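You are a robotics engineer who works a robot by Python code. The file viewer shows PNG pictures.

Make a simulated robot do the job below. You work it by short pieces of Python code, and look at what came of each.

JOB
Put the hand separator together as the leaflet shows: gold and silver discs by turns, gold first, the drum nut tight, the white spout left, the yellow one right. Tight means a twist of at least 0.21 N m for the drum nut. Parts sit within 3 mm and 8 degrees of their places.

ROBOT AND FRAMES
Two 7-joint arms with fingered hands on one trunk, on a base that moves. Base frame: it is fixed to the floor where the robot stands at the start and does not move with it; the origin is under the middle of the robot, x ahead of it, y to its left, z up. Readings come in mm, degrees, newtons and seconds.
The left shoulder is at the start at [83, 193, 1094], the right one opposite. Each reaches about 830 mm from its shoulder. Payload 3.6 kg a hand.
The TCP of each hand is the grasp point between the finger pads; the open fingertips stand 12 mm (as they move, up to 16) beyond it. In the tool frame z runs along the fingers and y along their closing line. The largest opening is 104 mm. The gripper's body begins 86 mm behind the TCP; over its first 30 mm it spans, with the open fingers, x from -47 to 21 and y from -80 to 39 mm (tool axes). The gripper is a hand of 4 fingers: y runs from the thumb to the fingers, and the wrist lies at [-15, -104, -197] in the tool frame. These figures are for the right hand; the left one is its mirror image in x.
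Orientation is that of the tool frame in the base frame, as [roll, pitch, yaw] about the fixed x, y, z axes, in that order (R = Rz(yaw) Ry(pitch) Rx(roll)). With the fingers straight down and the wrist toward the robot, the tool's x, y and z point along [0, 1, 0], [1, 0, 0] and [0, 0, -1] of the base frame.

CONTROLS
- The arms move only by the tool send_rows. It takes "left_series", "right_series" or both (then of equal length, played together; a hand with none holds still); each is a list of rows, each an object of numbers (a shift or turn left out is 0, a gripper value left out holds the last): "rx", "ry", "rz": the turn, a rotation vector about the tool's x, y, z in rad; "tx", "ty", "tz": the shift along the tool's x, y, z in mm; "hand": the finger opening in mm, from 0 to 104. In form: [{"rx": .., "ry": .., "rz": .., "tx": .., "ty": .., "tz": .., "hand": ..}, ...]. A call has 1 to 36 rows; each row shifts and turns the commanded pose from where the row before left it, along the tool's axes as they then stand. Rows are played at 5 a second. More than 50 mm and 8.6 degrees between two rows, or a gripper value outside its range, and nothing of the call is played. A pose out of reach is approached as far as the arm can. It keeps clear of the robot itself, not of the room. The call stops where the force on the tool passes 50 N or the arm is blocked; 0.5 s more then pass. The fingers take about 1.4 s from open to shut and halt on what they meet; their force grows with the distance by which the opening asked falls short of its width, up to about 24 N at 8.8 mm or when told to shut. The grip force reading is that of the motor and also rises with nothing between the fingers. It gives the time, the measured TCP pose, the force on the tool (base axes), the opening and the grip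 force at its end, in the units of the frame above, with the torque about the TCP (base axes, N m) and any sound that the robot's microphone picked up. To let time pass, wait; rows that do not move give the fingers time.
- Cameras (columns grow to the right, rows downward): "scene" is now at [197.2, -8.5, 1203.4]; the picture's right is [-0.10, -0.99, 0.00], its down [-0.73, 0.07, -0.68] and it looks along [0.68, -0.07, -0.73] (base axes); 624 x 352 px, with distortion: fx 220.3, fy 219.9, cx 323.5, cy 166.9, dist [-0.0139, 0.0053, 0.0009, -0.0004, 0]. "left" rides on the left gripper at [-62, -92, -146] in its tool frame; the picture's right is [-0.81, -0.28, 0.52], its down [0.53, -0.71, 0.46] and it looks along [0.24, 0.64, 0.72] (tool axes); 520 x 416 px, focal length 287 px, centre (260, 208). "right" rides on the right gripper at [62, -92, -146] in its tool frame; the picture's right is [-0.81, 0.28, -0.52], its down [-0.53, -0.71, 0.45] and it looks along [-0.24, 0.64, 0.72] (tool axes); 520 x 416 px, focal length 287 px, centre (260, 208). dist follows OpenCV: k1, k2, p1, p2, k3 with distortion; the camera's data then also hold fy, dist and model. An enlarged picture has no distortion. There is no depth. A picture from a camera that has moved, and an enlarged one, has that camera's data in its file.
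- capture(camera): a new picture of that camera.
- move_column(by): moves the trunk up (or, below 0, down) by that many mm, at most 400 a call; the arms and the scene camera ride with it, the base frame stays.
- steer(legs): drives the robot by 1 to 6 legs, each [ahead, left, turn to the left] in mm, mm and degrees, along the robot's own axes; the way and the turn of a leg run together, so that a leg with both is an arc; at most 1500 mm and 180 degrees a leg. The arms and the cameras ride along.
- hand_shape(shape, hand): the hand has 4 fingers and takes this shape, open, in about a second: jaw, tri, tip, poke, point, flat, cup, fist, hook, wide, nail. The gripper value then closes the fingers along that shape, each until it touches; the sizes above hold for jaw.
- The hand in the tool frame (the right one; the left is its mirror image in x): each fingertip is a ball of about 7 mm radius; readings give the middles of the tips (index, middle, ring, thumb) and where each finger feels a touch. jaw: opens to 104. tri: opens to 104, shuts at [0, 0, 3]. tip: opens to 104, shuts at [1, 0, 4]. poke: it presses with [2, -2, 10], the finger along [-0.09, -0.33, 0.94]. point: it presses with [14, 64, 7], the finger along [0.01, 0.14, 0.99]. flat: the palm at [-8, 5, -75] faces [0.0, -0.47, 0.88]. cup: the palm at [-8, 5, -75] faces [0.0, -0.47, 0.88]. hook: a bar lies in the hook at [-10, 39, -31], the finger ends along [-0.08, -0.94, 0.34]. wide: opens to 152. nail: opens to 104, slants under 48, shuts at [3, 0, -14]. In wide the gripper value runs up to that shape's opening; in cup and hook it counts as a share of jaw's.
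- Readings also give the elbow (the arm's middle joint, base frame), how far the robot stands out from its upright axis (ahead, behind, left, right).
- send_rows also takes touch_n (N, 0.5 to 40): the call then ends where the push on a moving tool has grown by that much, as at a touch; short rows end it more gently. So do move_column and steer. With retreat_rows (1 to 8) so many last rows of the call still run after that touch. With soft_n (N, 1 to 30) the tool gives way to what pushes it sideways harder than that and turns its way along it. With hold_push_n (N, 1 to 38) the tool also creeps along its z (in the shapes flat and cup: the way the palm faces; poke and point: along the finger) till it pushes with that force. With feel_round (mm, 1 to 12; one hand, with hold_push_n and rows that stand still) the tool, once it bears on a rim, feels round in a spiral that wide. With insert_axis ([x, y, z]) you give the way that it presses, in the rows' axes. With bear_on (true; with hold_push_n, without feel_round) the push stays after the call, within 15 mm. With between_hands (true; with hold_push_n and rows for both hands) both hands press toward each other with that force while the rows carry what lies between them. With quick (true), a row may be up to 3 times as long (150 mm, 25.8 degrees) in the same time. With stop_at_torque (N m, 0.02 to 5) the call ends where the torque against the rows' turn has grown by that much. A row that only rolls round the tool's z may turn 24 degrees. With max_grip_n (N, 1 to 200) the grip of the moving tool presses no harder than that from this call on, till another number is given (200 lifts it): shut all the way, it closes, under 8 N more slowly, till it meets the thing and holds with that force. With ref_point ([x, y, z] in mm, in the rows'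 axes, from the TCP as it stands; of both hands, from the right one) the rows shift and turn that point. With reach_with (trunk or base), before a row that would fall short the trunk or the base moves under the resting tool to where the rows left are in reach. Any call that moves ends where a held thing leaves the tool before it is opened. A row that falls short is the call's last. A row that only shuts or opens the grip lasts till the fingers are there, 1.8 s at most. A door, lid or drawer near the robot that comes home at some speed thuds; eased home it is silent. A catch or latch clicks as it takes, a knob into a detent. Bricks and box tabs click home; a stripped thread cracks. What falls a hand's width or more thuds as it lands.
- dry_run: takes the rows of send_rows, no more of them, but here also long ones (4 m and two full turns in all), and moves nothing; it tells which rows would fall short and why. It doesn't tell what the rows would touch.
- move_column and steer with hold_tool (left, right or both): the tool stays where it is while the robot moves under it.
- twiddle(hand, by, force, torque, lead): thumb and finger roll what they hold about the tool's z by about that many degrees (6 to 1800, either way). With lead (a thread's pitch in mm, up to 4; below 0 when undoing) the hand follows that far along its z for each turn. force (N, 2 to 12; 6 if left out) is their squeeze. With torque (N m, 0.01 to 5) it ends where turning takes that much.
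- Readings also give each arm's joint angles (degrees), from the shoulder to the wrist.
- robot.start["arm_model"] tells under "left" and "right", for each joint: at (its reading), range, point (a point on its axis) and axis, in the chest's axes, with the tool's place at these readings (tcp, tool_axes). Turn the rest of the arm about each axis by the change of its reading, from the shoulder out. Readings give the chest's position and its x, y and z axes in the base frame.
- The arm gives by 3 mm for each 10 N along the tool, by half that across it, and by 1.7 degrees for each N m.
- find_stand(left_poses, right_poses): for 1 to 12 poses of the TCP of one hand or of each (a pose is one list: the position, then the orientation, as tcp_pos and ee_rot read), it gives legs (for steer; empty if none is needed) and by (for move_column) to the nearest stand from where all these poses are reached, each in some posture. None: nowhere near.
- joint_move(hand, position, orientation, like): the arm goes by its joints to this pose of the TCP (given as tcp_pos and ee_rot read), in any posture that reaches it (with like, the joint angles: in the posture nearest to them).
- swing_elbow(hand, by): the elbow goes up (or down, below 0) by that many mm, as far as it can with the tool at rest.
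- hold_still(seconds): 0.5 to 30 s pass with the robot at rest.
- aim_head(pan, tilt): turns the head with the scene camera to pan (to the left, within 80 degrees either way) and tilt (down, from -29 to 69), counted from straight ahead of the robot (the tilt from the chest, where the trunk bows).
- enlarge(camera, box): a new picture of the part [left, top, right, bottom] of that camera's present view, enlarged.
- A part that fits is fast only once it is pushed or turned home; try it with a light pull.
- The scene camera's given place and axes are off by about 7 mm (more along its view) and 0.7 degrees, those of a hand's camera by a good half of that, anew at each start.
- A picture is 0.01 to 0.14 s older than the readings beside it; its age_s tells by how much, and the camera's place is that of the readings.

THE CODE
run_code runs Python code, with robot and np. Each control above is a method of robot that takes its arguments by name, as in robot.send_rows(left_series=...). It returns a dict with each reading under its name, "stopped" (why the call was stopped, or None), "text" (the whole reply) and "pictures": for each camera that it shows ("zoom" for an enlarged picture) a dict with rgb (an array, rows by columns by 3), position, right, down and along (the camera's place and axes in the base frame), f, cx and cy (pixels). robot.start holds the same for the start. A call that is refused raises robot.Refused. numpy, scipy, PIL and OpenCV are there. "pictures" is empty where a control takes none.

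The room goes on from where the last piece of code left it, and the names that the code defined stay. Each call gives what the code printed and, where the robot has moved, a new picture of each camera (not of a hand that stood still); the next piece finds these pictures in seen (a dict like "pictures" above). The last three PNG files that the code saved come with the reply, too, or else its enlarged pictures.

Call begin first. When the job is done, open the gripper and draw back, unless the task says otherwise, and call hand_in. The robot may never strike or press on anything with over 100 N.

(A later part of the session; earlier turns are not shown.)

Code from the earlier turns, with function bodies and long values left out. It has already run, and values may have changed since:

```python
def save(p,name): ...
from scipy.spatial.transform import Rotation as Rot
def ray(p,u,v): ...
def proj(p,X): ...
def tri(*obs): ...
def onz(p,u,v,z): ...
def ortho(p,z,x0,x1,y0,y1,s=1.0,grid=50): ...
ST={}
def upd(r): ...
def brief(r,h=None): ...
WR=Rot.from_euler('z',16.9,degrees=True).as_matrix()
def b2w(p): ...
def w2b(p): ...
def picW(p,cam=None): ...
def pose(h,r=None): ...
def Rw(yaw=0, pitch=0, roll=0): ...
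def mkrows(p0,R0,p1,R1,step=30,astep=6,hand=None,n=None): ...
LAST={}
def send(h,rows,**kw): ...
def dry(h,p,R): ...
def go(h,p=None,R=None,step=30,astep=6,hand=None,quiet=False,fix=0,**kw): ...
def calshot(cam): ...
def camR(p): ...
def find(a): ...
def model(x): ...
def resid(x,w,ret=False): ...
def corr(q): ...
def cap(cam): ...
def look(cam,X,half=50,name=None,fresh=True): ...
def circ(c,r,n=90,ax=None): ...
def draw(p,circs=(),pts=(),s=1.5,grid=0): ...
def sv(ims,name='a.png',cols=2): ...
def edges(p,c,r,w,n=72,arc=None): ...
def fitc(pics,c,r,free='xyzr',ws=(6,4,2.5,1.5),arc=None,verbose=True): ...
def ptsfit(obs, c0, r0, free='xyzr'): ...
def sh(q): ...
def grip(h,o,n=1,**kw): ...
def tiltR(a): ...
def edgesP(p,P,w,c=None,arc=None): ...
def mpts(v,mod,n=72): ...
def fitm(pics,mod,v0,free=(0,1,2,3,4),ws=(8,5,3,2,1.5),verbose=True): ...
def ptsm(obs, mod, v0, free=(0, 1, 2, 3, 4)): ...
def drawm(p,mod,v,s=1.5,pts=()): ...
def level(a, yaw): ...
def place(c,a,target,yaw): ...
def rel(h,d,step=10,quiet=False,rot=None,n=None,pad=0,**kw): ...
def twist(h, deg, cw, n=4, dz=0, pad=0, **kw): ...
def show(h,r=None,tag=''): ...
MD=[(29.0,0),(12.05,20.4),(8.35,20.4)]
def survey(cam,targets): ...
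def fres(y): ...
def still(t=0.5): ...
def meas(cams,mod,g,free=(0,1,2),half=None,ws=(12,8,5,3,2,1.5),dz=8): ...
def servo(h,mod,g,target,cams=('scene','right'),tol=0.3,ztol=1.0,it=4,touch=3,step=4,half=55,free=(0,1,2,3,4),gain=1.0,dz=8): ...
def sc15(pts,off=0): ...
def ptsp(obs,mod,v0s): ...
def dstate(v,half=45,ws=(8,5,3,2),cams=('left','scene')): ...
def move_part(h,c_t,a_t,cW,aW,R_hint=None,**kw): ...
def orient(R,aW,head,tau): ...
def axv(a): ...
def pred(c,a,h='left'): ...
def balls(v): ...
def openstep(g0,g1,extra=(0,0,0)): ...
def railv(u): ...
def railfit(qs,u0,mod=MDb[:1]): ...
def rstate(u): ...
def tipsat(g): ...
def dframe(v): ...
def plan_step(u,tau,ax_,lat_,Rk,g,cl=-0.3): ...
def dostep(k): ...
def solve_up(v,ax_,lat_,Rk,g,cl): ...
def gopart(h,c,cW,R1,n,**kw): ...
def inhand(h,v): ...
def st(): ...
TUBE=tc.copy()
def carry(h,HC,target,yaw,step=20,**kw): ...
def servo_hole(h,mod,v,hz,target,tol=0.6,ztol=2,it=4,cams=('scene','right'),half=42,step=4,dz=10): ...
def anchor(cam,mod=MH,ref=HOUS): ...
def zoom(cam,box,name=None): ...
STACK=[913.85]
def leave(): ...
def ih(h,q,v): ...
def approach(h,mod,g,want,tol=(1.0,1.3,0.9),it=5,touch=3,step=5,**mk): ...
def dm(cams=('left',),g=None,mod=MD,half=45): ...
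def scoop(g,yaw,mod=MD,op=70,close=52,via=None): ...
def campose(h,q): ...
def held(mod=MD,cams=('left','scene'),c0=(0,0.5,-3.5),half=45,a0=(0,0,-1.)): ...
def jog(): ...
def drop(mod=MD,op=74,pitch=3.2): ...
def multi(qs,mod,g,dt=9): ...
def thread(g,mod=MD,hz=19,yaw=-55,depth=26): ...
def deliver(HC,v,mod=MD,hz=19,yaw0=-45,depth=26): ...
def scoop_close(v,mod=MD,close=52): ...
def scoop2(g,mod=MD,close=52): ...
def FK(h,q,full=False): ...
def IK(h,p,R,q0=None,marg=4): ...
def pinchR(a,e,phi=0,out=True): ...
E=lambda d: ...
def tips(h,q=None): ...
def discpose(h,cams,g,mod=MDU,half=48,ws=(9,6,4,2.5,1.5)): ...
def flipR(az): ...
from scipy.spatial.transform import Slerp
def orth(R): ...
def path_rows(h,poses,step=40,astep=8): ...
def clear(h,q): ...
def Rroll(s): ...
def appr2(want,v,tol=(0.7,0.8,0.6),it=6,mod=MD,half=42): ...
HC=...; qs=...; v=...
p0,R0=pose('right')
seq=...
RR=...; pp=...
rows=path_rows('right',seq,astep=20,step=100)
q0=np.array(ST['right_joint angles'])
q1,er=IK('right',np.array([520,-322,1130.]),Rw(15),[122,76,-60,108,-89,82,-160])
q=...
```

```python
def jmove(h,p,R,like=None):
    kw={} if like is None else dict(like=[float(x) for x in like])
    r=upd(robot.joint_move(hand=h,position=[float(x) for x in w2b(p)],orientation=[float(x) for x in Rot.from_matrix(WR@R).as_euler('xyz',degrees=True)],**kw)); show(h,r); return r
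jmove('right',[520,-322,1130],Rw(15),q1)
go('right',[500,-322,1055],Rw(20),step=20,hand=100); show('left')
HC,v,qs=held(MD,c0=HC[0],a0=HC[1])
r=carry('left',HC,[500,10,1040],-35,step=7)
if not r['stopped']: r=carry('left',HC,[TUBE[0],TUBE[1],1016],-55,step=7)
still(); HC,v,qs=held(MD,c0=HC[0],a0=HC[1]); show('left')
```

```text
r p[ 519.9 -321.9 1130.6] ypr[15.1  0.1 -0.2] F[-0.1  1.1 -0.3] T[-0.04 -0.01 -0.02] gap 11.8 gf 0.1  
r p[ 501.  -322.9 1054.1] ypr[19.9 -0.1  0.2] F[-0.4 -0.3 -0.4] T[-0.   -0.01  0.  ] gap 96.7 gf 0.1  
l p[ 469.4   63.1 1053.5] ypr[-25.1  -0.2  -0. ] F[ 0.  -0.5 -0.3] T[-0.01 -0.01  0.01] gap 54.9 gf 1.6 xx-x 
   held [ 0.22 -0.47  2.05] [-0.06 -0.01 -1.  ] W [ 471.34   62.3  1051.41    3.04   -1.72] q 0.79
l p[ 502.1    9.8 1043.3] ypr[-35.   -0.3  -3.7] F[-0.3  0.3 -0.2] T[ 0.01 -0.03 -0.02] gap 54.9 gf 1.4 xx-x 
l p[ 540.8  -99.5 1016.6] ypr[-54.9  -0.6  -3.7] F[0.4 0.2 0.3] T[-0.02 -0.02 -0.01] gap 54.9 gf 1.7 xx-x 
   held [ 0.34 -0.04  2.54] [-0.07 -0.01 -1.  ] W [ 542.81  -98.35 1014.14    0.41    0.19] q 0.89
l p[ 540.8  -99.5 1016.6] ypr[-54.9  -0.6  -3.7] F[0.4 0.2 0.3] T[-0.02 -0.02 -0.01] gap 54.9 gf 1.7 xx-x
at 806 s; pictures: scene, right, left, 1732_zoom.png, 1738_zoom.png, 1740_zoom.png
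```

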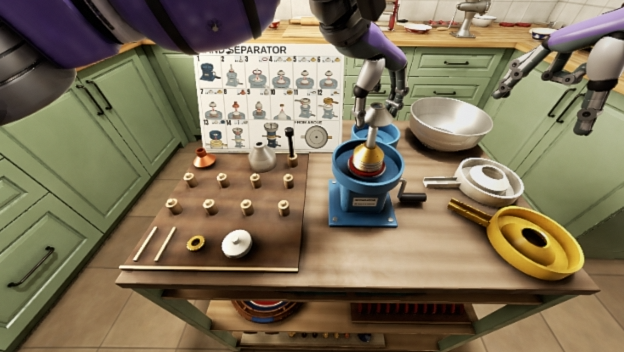

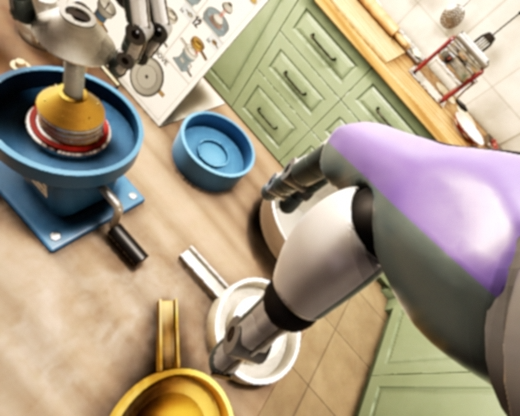

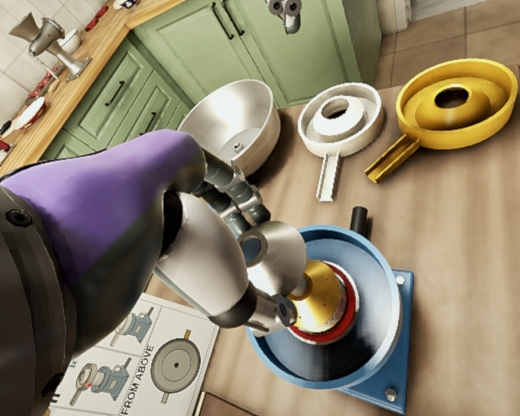

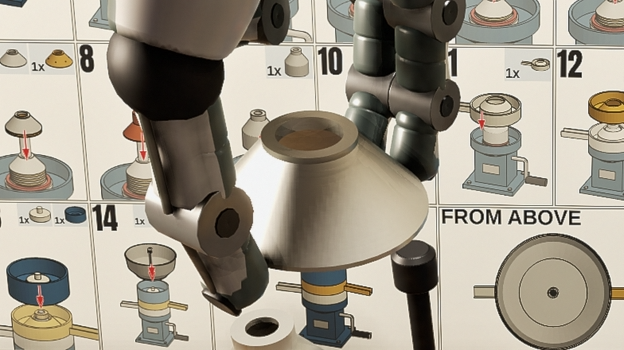

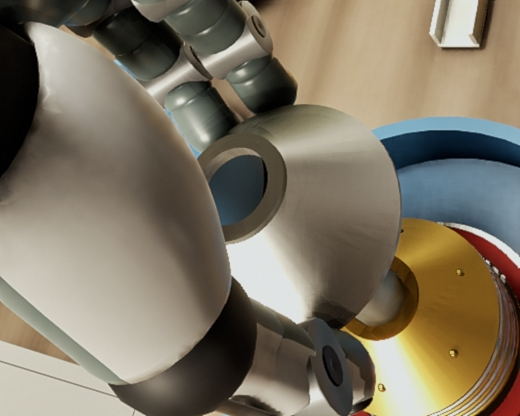

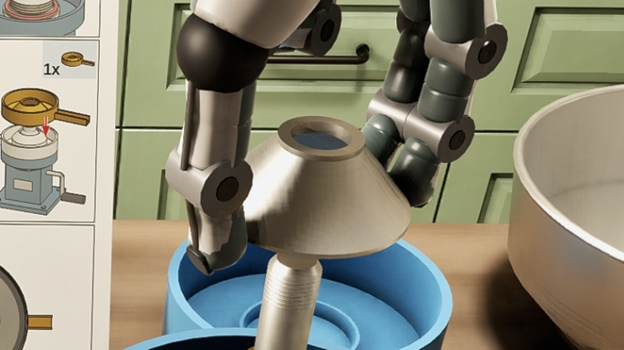

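```python
anchor('scene'); anchor('right')
ok,v,qs=thread(v); print(ok); show('left'); sv(qs)
```

```text
anchor scene [-0.18 -0.12  0.  ] q 0.99
anchor right [1.25 1.06 0.  ] q 1.00
multi [ 541.27  -97.76 1015.      0.46    0.27] q 0.84
fit [ 541.29  -97.75 1015.      0.5     0.23] inl 0.78 388
   off [-0.5  -0.57 33.48]
fit [541.77 -97.06 981.88   0.55   0.18] inl 0.83 398
   off [-0.04  0.1   0.36]
True
l p[541.3 -97.2 958.1] ypr[-54.6  -0.6  -3.7] F[-0.4  0.2  0.2] T[-0.03 -0.02  0.  ] gap 54.9 gf 1.5 xx-x
at 812 s; pictures: scene, left, a.png
```

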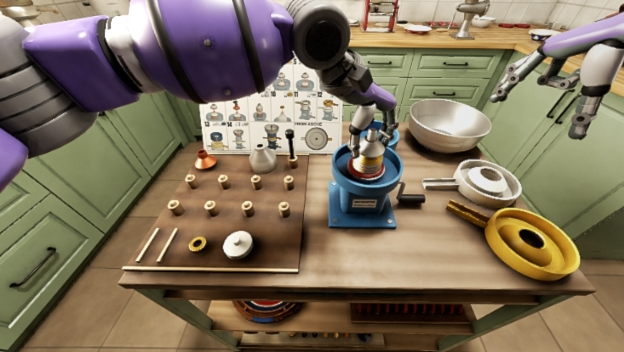

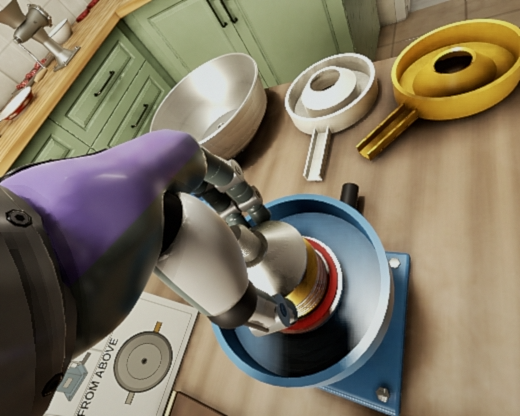

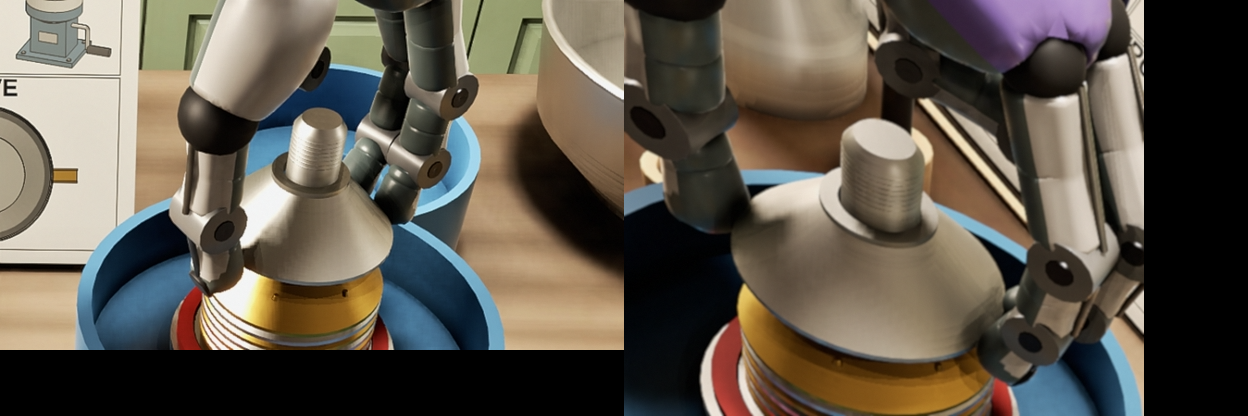

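```python
v,qs=drop(pitch=3.7); STACK.append(v[2]); print(STACK)
im=[drawm(q,MD,v,1.2) for q in qs]
print(dry('left',[660,300,900],Rw(-30)))
go('left',[600,150,1030],Rw(-45),step=30,quiet=True)
go('left',[672,318,900],Rw(-30),step=25); still()
qo=[look(c_,[676,320,815],42) for c_ in('left','scene')]
sv(im+[draw(q,(),(),1.2) for q in qo])
```

```text
fit [540.72 -97.42 939.25   0.     0.  ] inl 0.64 203
fit [541.16 -97.39 939.37  -0.07  -1.17] inl 0.85 332
seat [541.16 -97.39 939.37  -0.07  -1.17] step 3.3842689814496225
[913.85, np.float64(917.6841086173279), np.float64(921.2696719018975), np.float64(925.0265169119986), np.float64(928.7954306749454), np.float64(932.3730749582114), np.float64(935.9831691140771), np.float64(939.3674380955267)]
every row is in reach
left fingertips at the last pose, as now bent (base frame): [[760.0, 230.0, 894.0], [764.0, 248.0, 894.0], [718.0, 275.0, 954.0], [675.0, 260.0, 895.0]]
l p[670.2 318.2 900.8] ypr[-30.2  -0.3  -0.2] F[-0.4 -0.6 -0.1] T[-0.02 -0.    0.  ] gap 76.9 gf 0.1
at 823 s; pictures: scene, left, a.png
```

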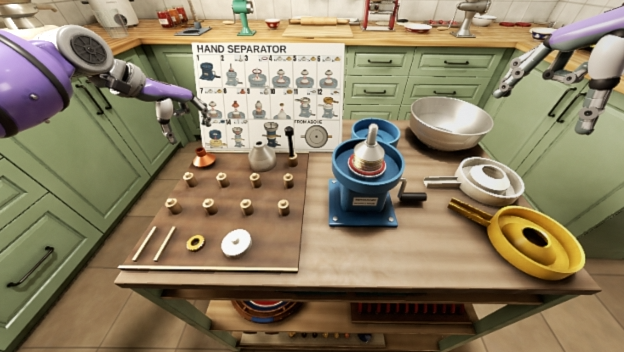

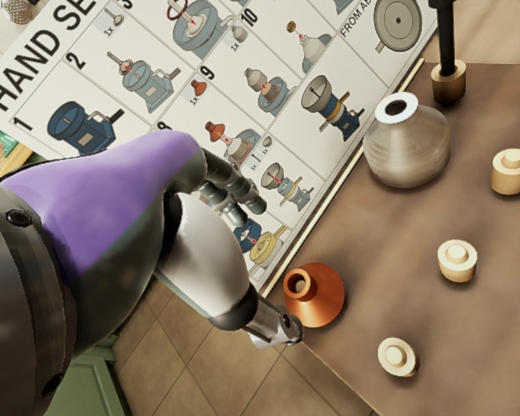

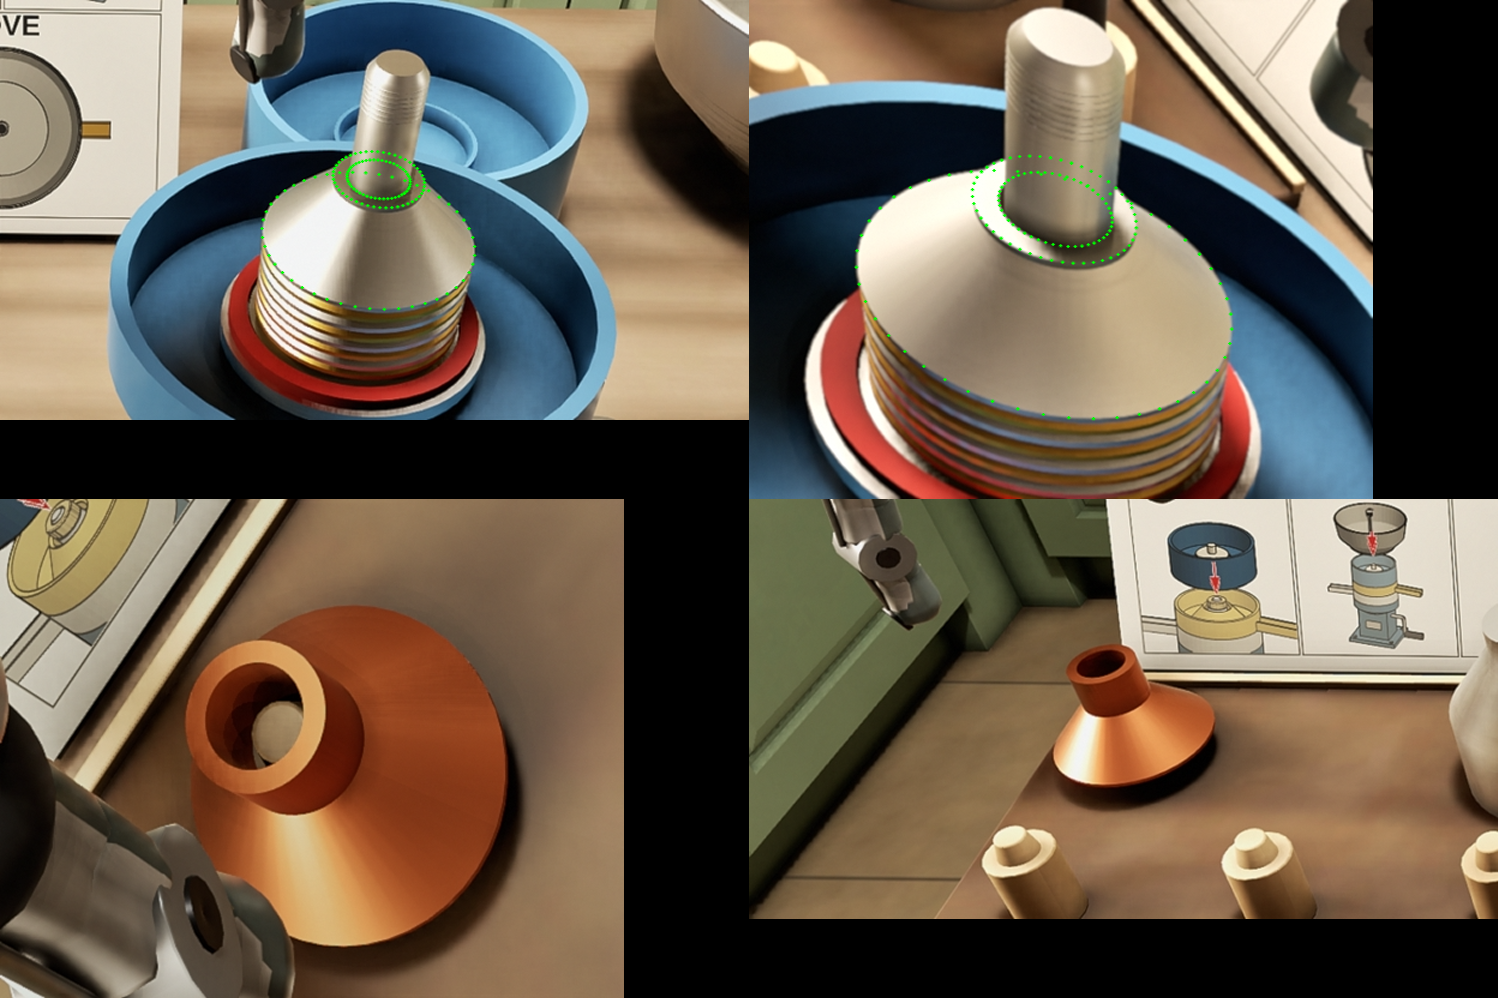

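```python
X,er=tri((qo[0],255/1.2,(720-499)/1.2),(qo[1],(1101-749)/1.2,(662-499)/1.2)); print(X,er)
a=fitc(qo,X,12); b=fitc(qo,X,8.4); c=fitc(qo,X-[0,0,35],29)
print(a,b,c)
```

```text
[676.52 320.51 836.51] [0.71 0.71]
c [676.76 320.44 836.3 ] r 12.08 med 0.20 144
c [676.82 320.48 836.25] r 8.47 med 0.23 144
c [676.7  320.47 801.45] r 29.11 med 0.19 128
(array([676.76, 320.44, 836.3 ]), np.float64(12.080887000834052)) (array([676.82, 320.48, 836.25]), np.float64(8.473631128764616)) (array([676.7 , 320.47, 801.45]), np.float64(29.109795691648323))
at 823 s; pictures: none, as the robot has not moved
```

```python
MO=[(29.1,0),(12.08,34.85),(8.47,34.85)]
v=np.array([676.75,320.45,801.45,0,0])
go('left',[676,320,860],Rw(-35),step=10,hand=44,quiet=True); still()
def appr1(h,mod,v,want,tol=(0.8,1.0,1.0),it=5,half=42,dz=15,free=(0,1),cams=None):
    for i in range(it+1):
        qs=[look(c_,v[:3]+[0,0,dz],half) for c_ in (cams or (h,))]
        v=fitm(qs,mod,v,free=free,ws=(8,5,3,2,1.5)); c,a=ih(h,qs[0],v); print('  in hand',c)
        e=c-np.array(want)
        if (np.abs(e)<tol).all() or i==it or fitm.q<0.4: break
        d=pose(h)[1]@e; n=np.linalg.norm(d)
        r=rel(h,d*(1 if n>5 else 0.7),step=4 if n>5 else 0.8,pad=3,touch_n=2.5,quiet=True)
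        if r['stopped']: break
    return v,qs
v,qs=appr1('left',MO,v,[0,0.7,42],tol=(1.5,1.5,3))
v,qs=appr1('left',MO,v,[0,0.7,31.5])
im=drawm(qs[0],MO,v)
grip('left',26,2,max_grip_n=3); grip('left',14,5); show('left'); print(LAST['r'].get('left_touch'))
rel('left',[0,0,8],step=1.5,pad=2)
HC,v,qs=held(MO,c0=(0,0.7,31.5),half=48)
sv([im]+[drawm(q,MO,v,1.2) for q in qs])
```

```text
fit [674.89 319.97 801.45   0.     0.  ] inl 0.81 202
  in hand [ 0.12 -2.56 56.7 ]
fit [676.29 321.28 801.45   0.     0.  ] inl 0.96 197
  in hand [ 1.5   1.55 43.19]
fit [676.31 321.27 801.45   0.     0.  ] inl 0.97 198
  in hand [ 1.5   1.56 43.19]
fit [676.17 320.11 801.45   0.     0.  ] inl 0.96 194
  in hand [-0.52  0.93 31.88]
l p[674.1 321.9 832.5] ypr[-34.5   0.2   0.2] Fm[ 0.1 -0.  -0. ] T[-0.01 -0.01  0.01] gap 19.1 gf 3.1 xx-x 
[[-6.7, 10.0, 4.1], [4.9, 10.5, 3.8], None, [0.7, -10.7, 1.4]]
l p[675.9 321.8 841.1] ypr[-34.5   0.2   0.2] Fm[-0.3 -0.1 -0.4] T[ 0.01 -0.01  0.03] gap 19.1 gf 3.1 xx-x 
   held [-1.4  -0.53 29.64] [ 0.02  0.   -1.  ] W [675.08 320.37 810.25  -0.73   0.52] q 0.71
at 832 s; pictures: scene, left, a.png
```

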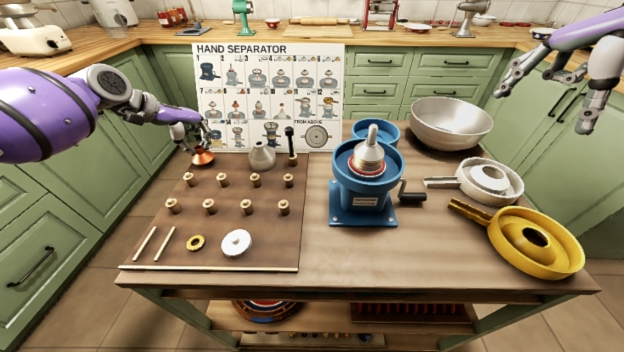

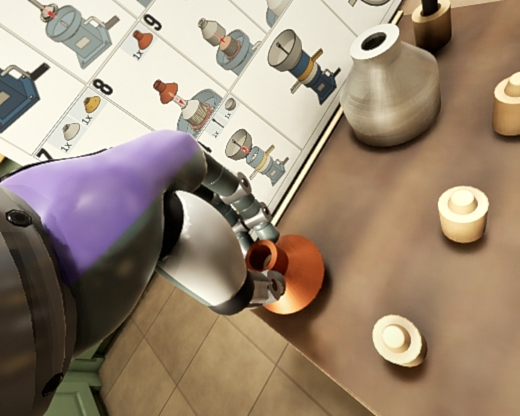

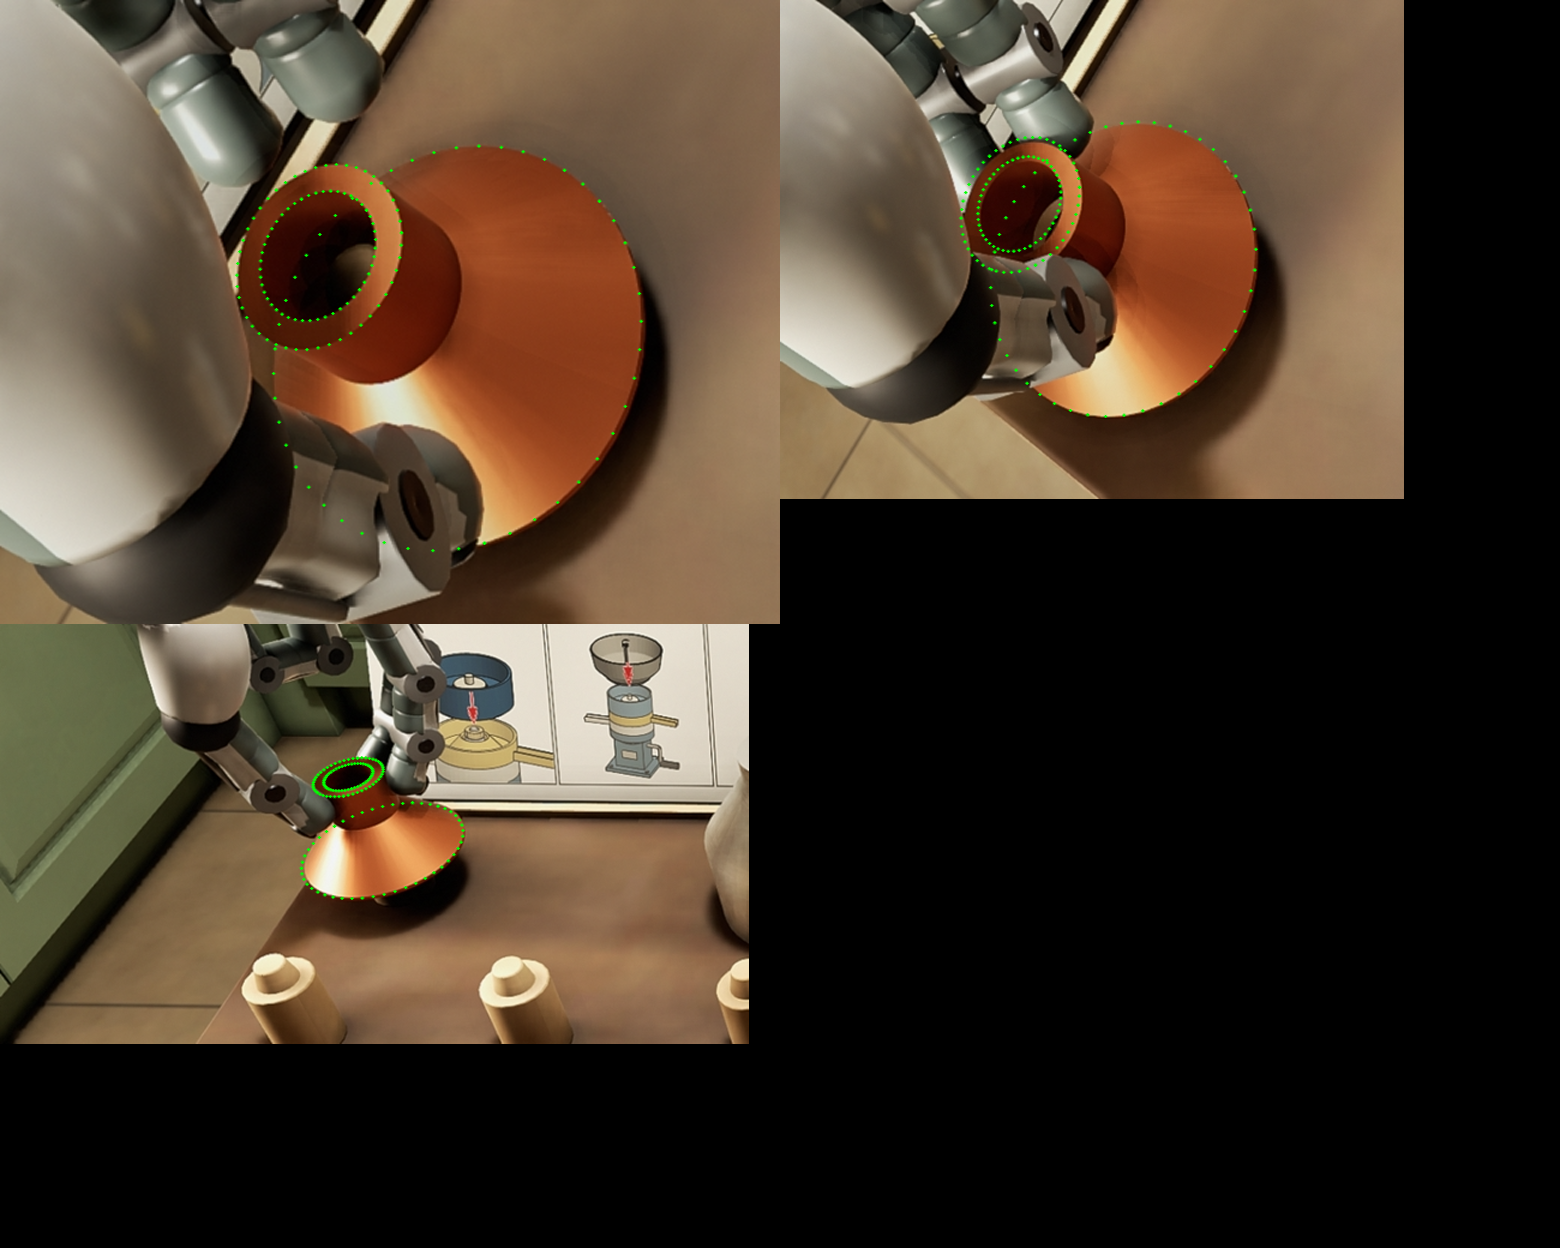

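```python
def route(h,HC,wps,step=14):
    for tg,yaw in wps:
        r=carry(h,HC,tg,yaw,step=step,quiet=True)
        if r['stopped']: return False
    still(); return True
rel('left',[0,0,32],step=4,quiet=True)
ok=route('left',HC,[([620,270,900],-40),([560,60,1005],-50),([TUBE[0],TUBE[1],1008],-55)])
show('left')
if ok:
    HC,v,qs=held(MO,c0=HC[0],a0=HC[1],half=48); anchor('scene'); anchor('right')
    qs=[look(c_,v[:3]+[0,0,10],48) for c_ in('scene','right')]; v=multi(qs,MO,v)
    sv([drawm(q,MO,v) for q in qs])
```

```text
l p[ 544.5  -98.  1039.8] ypr[-54.9  -0.2   1.2] F[-0.5 -0.3  1.2] T[-0.03 -0.01  0.03] gap 18.4 gf 3.6 xx-x 
   held [-0.15  0.03 31.51] [-0.    0.01 -1.  ] W [ 545.13  -97.87 1006.46    1.19   -0.71] q 0.87
anchor scene [-0.29  0.    0.  ] q 0.99
anchor right [1.29 1.09 0.  ] q 0.99
multi [ 543.52  -97.47 1007.16    0.9    -0.55] q 0.81
at 843 s; pictures: scene, left, a.png
```

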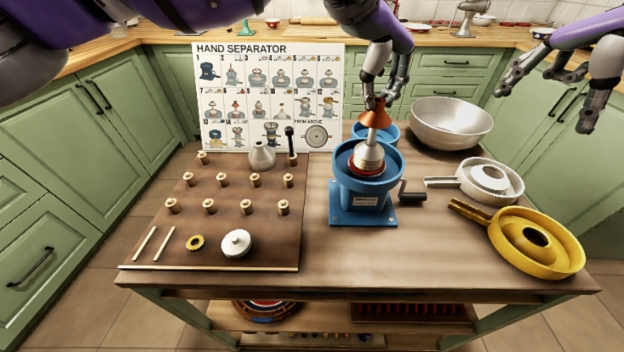

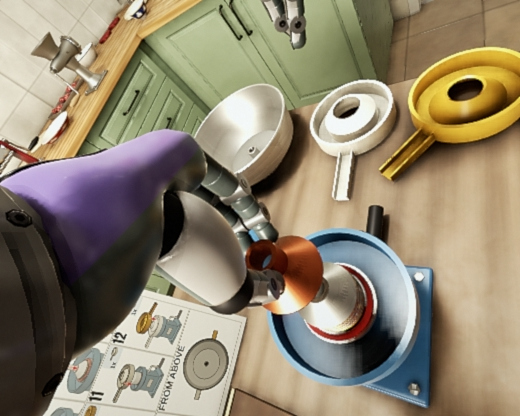

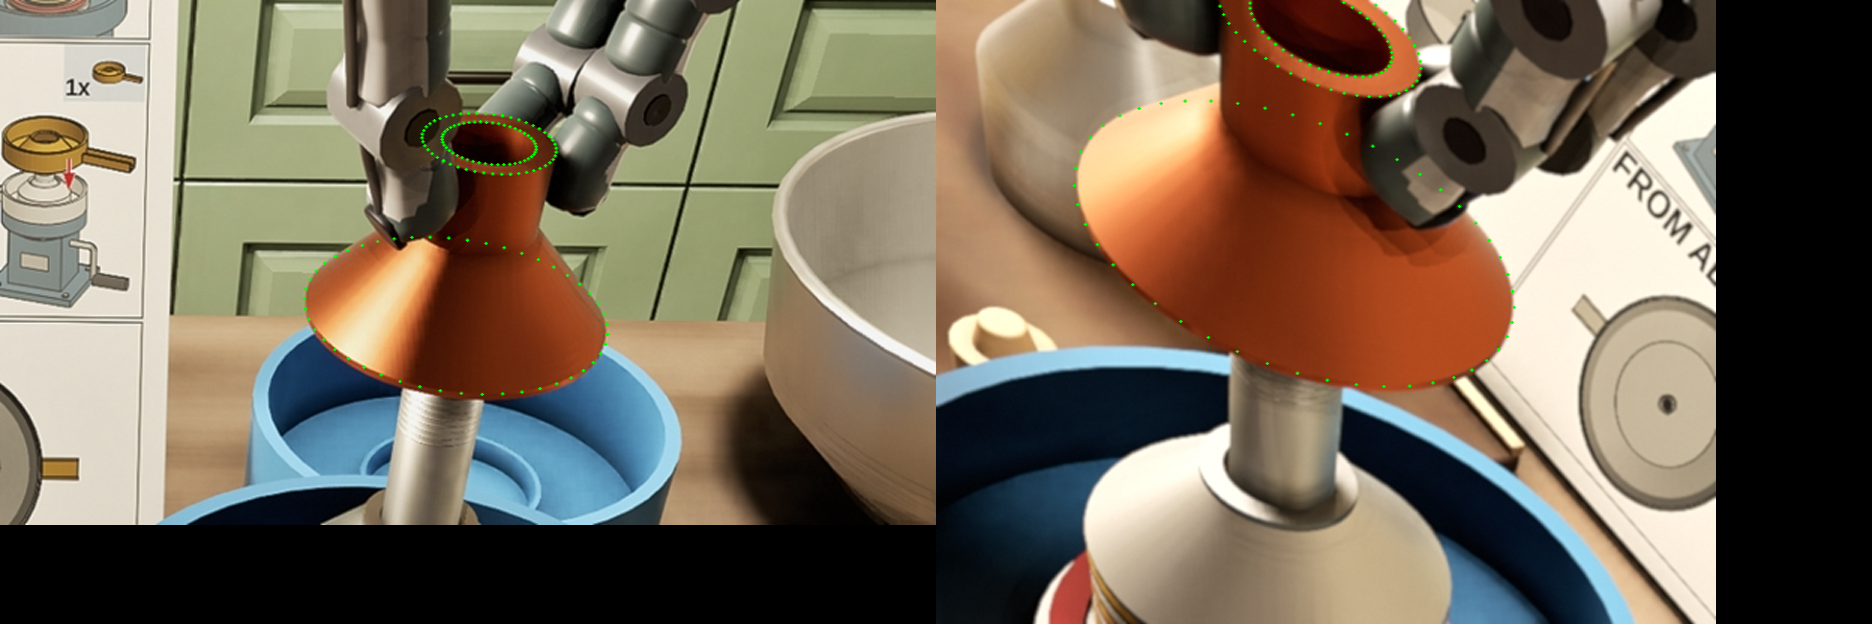

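```python
p,R=pose('left'); c=R.T@(v[:3]-p); a=R.T@tiltR(v[3:5])[:,2]
carry('left',(c,a),[TUBE[0],TUBE[1],990],-55,step=4,quiet=True); still(); v=pred(c,a)
v,qs=servo_hole('left',MO,v,19,TUBE+[0,0,4],it=5,tol=0.55,half=46)
def lower(h,zt,step=1.6,touch=2.5):
    for k in range(4):
        dz=pose(h)[0][2]-zt
        if dz<0.8: break
        r=rel(h,[0,0,-min(dz,step*33)],step=step,touch_n=touch,pad=1,quiet=True)
        if r['stopped']: return r
    return None
z0=pose('left')[0][2]; zt=z0-(v[2]-943.1)-1.0; print(z0,zt)
r=lower('left',zt); show('left')
qs=[look(c_,[541.5,-97.5,960],48) for c_ in('scene','right')]
v=fitm(qs,MO,[541.5,-97.4,v[2]-(z0-pose('left')[0][2])],ws=(6,4,2.5,1.5)); sv([drawm(q,MO,v) for q in qs])
```

```text
fit [545.34 -97.98 988.41   0.69  -0.44] inl 0.59 301
   off [ 3.33 -0.87  7.89]
fit [542.5  -97.68 979.38  -1.06  -1.34] inl 0.63 296
   off [ 0.18  0.01 -1.14]
1013.0 975.7163137356389
l p[ 537.9  -94.1 1009. ] ypr[-55.4   0.3   0.1] F[0.4 0.1 1.1] T[-0.01  0.02 -0.06] gap 16.9 gf 3.2 xx-x {'stopped': 'stopped in row 6 (left hand): the force on the tool changed by as much as was asked; the commanded pose now li'}
l p[ 537.9  -94.1 1009. ] ypr[-55.4   0.3   0.1] F[0.4 0.1 1.1] T[-0.01  0.02 -0.06] gap 16.9 gf 3.2 xx-x {'stopped': 'stopped in row 6 (left hand): the force on the tool changed by as much as was asked; the commanded pose now li'}
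fit [541.03 -96.99 976.54   0.84  -0.28] inl 0.62 246
at 848 s; pictures: scene, left, a.png
```

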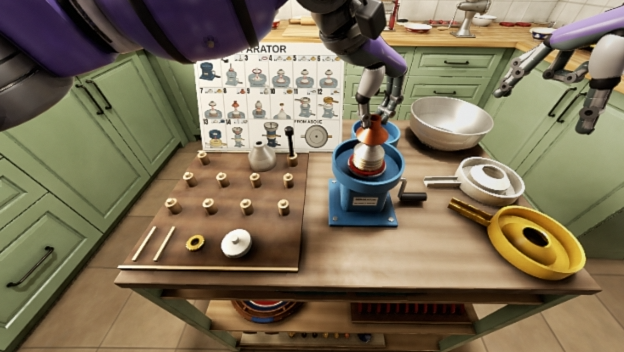

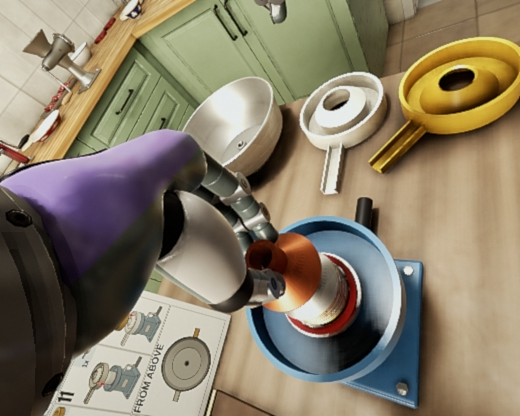

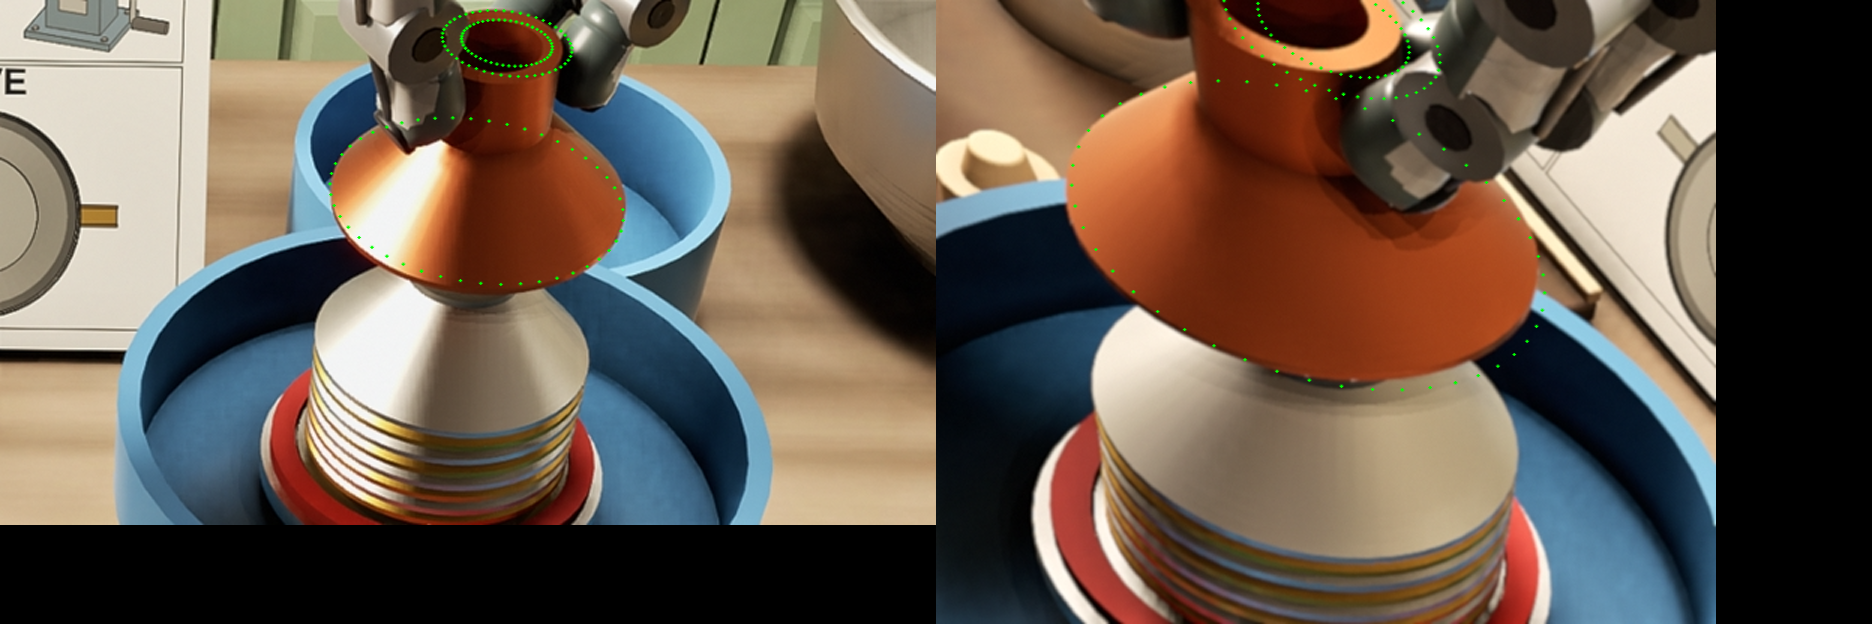

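```python
rel('left',[0,0,5],step=1.5,pad=3); print(LAST['r'].get('left_touch'),ST['left_fingertips'])
HC,v,qs=held(MO,c0=(0,0,31.5),half=48)
q2=[look(c_,v[:3]+[0,0,15],44) for c_ in('scene','right')]
v2=fitm(q2,MO,v,ws=(8,5,3,2,1.5))
sv([drawm(qs[0],MO,v,1.2)]+[drawm(q,MO,v2,1.2) for q in q2[::-1]])
```

```text
l p[ 538.3  -95.6 1013.1] ypr[-55.4   0.3   0.1] Fm[ 0.2  0.1 -0.5] T[-0.01 -0.02 -0.01] gap 16.8 gf 2.9 xx-x 
[[-4.8, 11.1, 3.8], [5.5, 10.4, 4.0], None, [-0.3, -11.0, 3.1]] [[-8.7, 15.4, 4.8], [9.0, 14.8, 3.9], [25.6, -5.9, -61.5], [0.4, -17.7, 3.6]]
   held [-0.33  1.29 30.73] [ 0.   -0.07 -1.  ] W [540.45 -97.44 982.12  -3.38  -2.45] q 0.79
fit [539.92 -96.9  982.62  -3.71  -2.54] inl 0.79 369
at 850 s; pictures: scene, left, a.png
```

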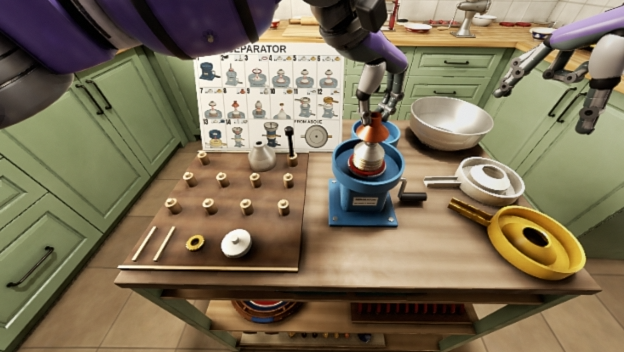

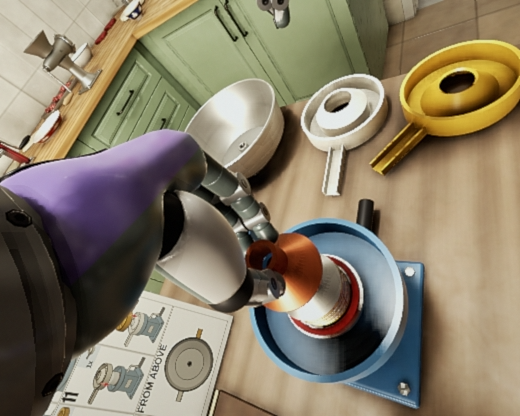

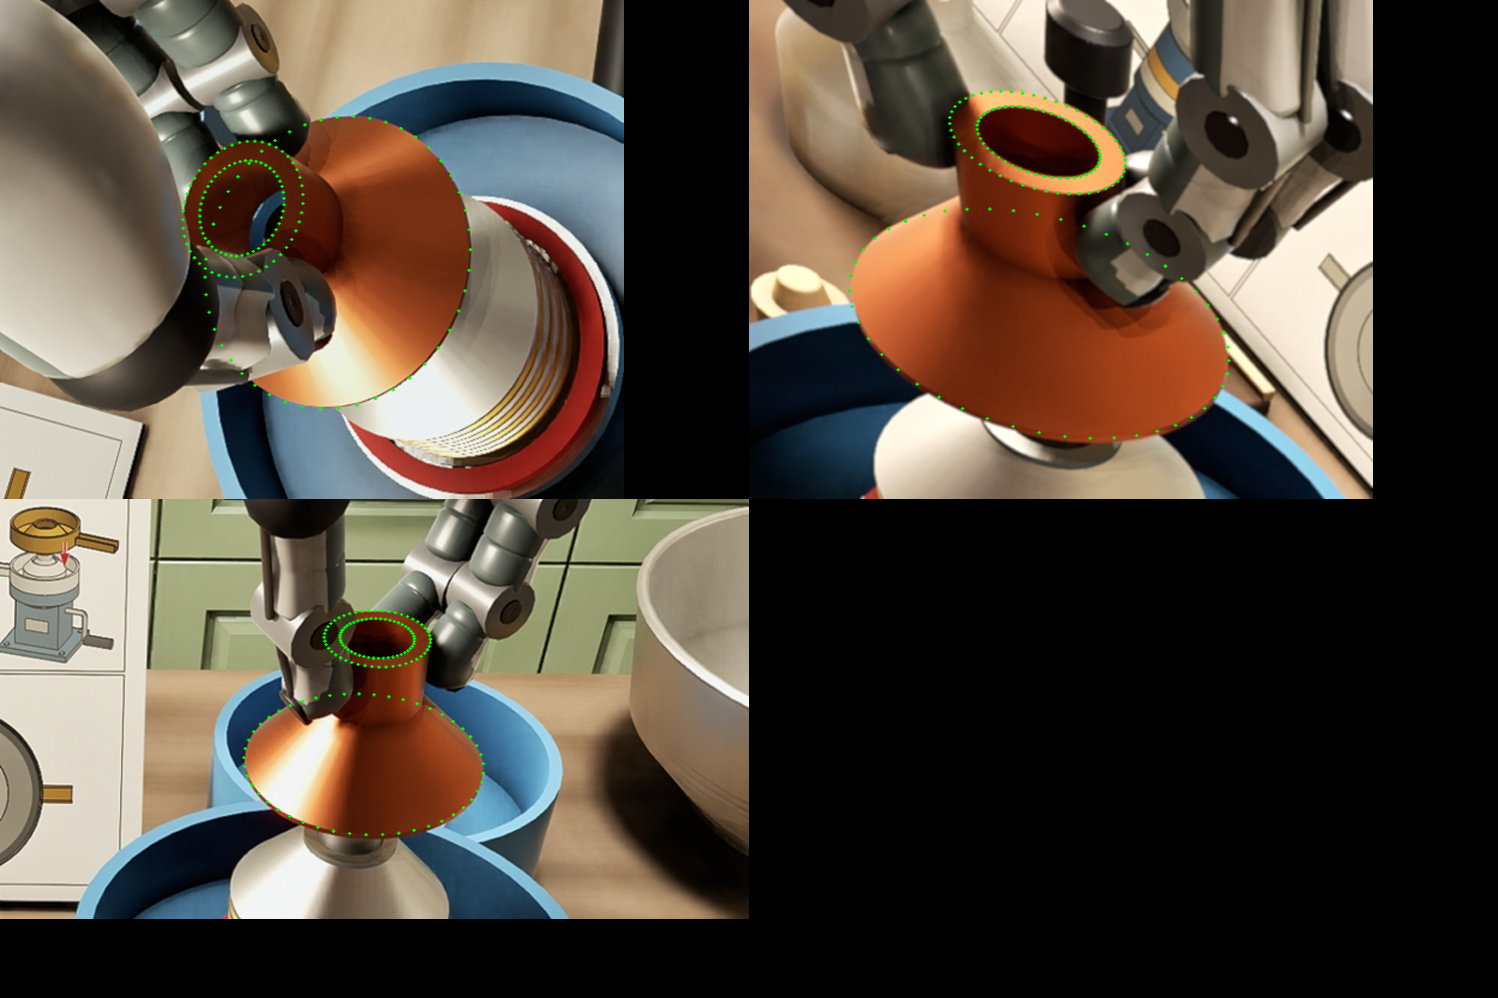

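```python
def bestfit(qs,mod,g,free=(0,1,2,3,4),ds=None):
    best=None
    for d in ds or [(0,0,0,0,0),(2,0,0,0,0),(-2,0,0,0,0),(0,2,0,0,0),(0,-2,0,0,0),(0,0,2,0,0),(0,0,-2,0,0)]:
        v=fitm(qs,mod,np.array(g)+d,free=free,ws=(9,6,4,2.5,1.5),verbose=False)
        if best is None or fitm.q>best[0]: best=(fitm.q,v)
        if best[0]>0.77: break
    fitm.q=best[0]; print('best',best[1],'q %.2f'%best[0]); return best[1]
def center(h,mod,v,hz,target,tol=0.55,ztol=2,it=5,cams=('scene','right'),half=44,dz=15,tilt=1.5,qmin=0.65):
    for i in range(it+1):
        qs=[look(c_,v[:3]+[0,0,dz],half) for c_ in cams]
        v=bestfit(qs,mod,v); a=tiltR(v[3:5])[:,2]; c=v[:3]+a*hz; d=np.array(target)-c; tl=np.hypot(*v[3:5]); print('   off',-d,'tilt %.1f'%tl)
        if fitm.q<qmin: return False,v,qs
        if np.hypot(*d[:2])<tol and abs(d[2])<ztol and tl<tilt: return True,v,qs
        if i==it: return np.hypot(*d[:2])<1.0,v,qs
        if abs(d[2])<ztol: d[2]=0
        k=1 if np.linalg.norm(d)>2.5 else 0.7
        p,R=pose(h); Q=tiltR(-v[3:5]) if tl>=tilt else np.eye(3)
        p1=c+d*k+Q@(p-c)
        r=send(h,mkrows(p,R,p1,Q@R,3,1.5)+[dict(tx=0.0)]*3,touch_n=3)
        v=np.r_[c+d*k-Q@a*hz,axv(Q@a)]
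        if r['stopped']: show(h,r); return False,v,qs
ok,v,qs=center('left',MO,v2,19,TUBE+[0,0,5])
if ok:
    z0=pose('left')[0][2]; zt=z0-(v[2]-943.1)-1.0; print(z0,zt)
    r=lower('left',zt); show('left')
    qs=[look(c_,[541.5,-97.5,965],48) for c_ in('scene','right')]
    v=bestfit(qs,MO,[541.5,-97.4,v[2]-(z0-pose('left')[0][2]),0,0])
sv([drawm(q,MO,v) for q in qs])
```

```text
best [539.96 -96.85 982.6   -3.69  -2.53] q 0.81
   off [-2.75  1.71  1.03] tilt 4.5
best [540.93 -97.73 982.97  -0.16   0.01] q 0.86
   off [-0.93 -0.33  1.46] tilt 0.2
best [541.47 -97.33 981.58   1.59   0.97] q 0.84
   off [-0.08 -0.51  0.05] tilt 1.9
best [541.7  -97.49 982.35   0.27   0.17] q 0.83
   off [-0.11 -0.23  0.83] tilt 0.3
1013.7 973.4467833242495
l p[542.5 -97.6 973.2] ypr[-55.4  -2.4   0.1] F[-0.1  0.   1.8] T[0.01 0.02 0.01] gap 18.3 gf 3.5 xx-x 
best [541.41 -98.22 942.66   0.54   0.95] q 0.82
at 860 s; pictures: scene, left, a.png
```

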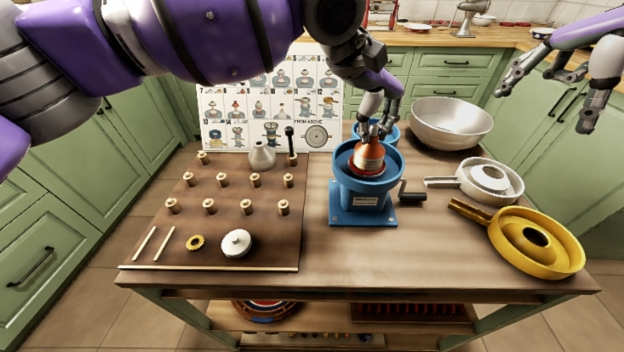

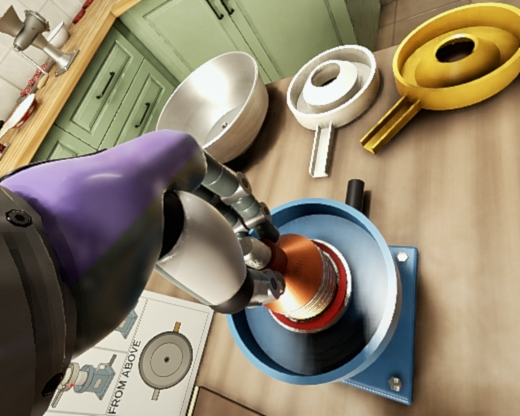

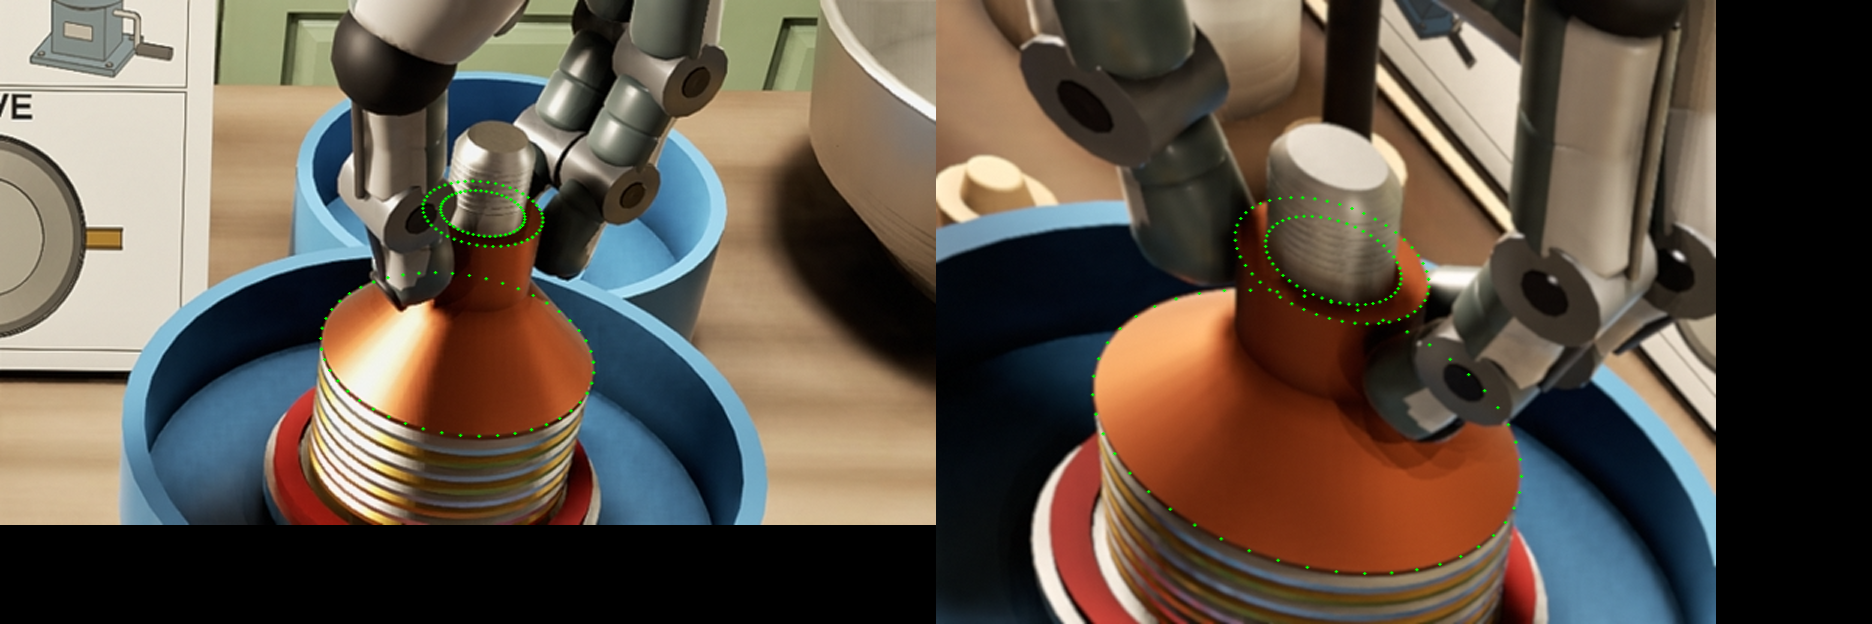

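```python
grip('left',48,4); rel('left',[0,0,60],step=8,quiet=True)
qs=[look(c_,[541.5,-97.5,962],48) for c_ in('scene','right')]
v=bestfit(qs,MO,[541.5,-97.4,942.8,0,0]); VO=v.copy()
go('left',[600,80,1030],Rw(-45),step=30,quiet=True)
go('left',[655,175,930],Rw(-35),step=25,hand=60); still()
qh=[look(c_,[673,157,828],55) for c_ in('left','scene')]
sv([draw(q,(),(),1.5) for q in qh])
```

```text
best [541.44 -97.86 942.66   0.24   0.13] q 0.87
l p[655.  173.1 929.7] ypr[-34.8   0.1   0.1] F[ 0.  -0.2 -0.2] T[-0.    0.03  0.04] gap 57.9 gf 0.0
at 868 s; pictures: scene, left, a.png
```

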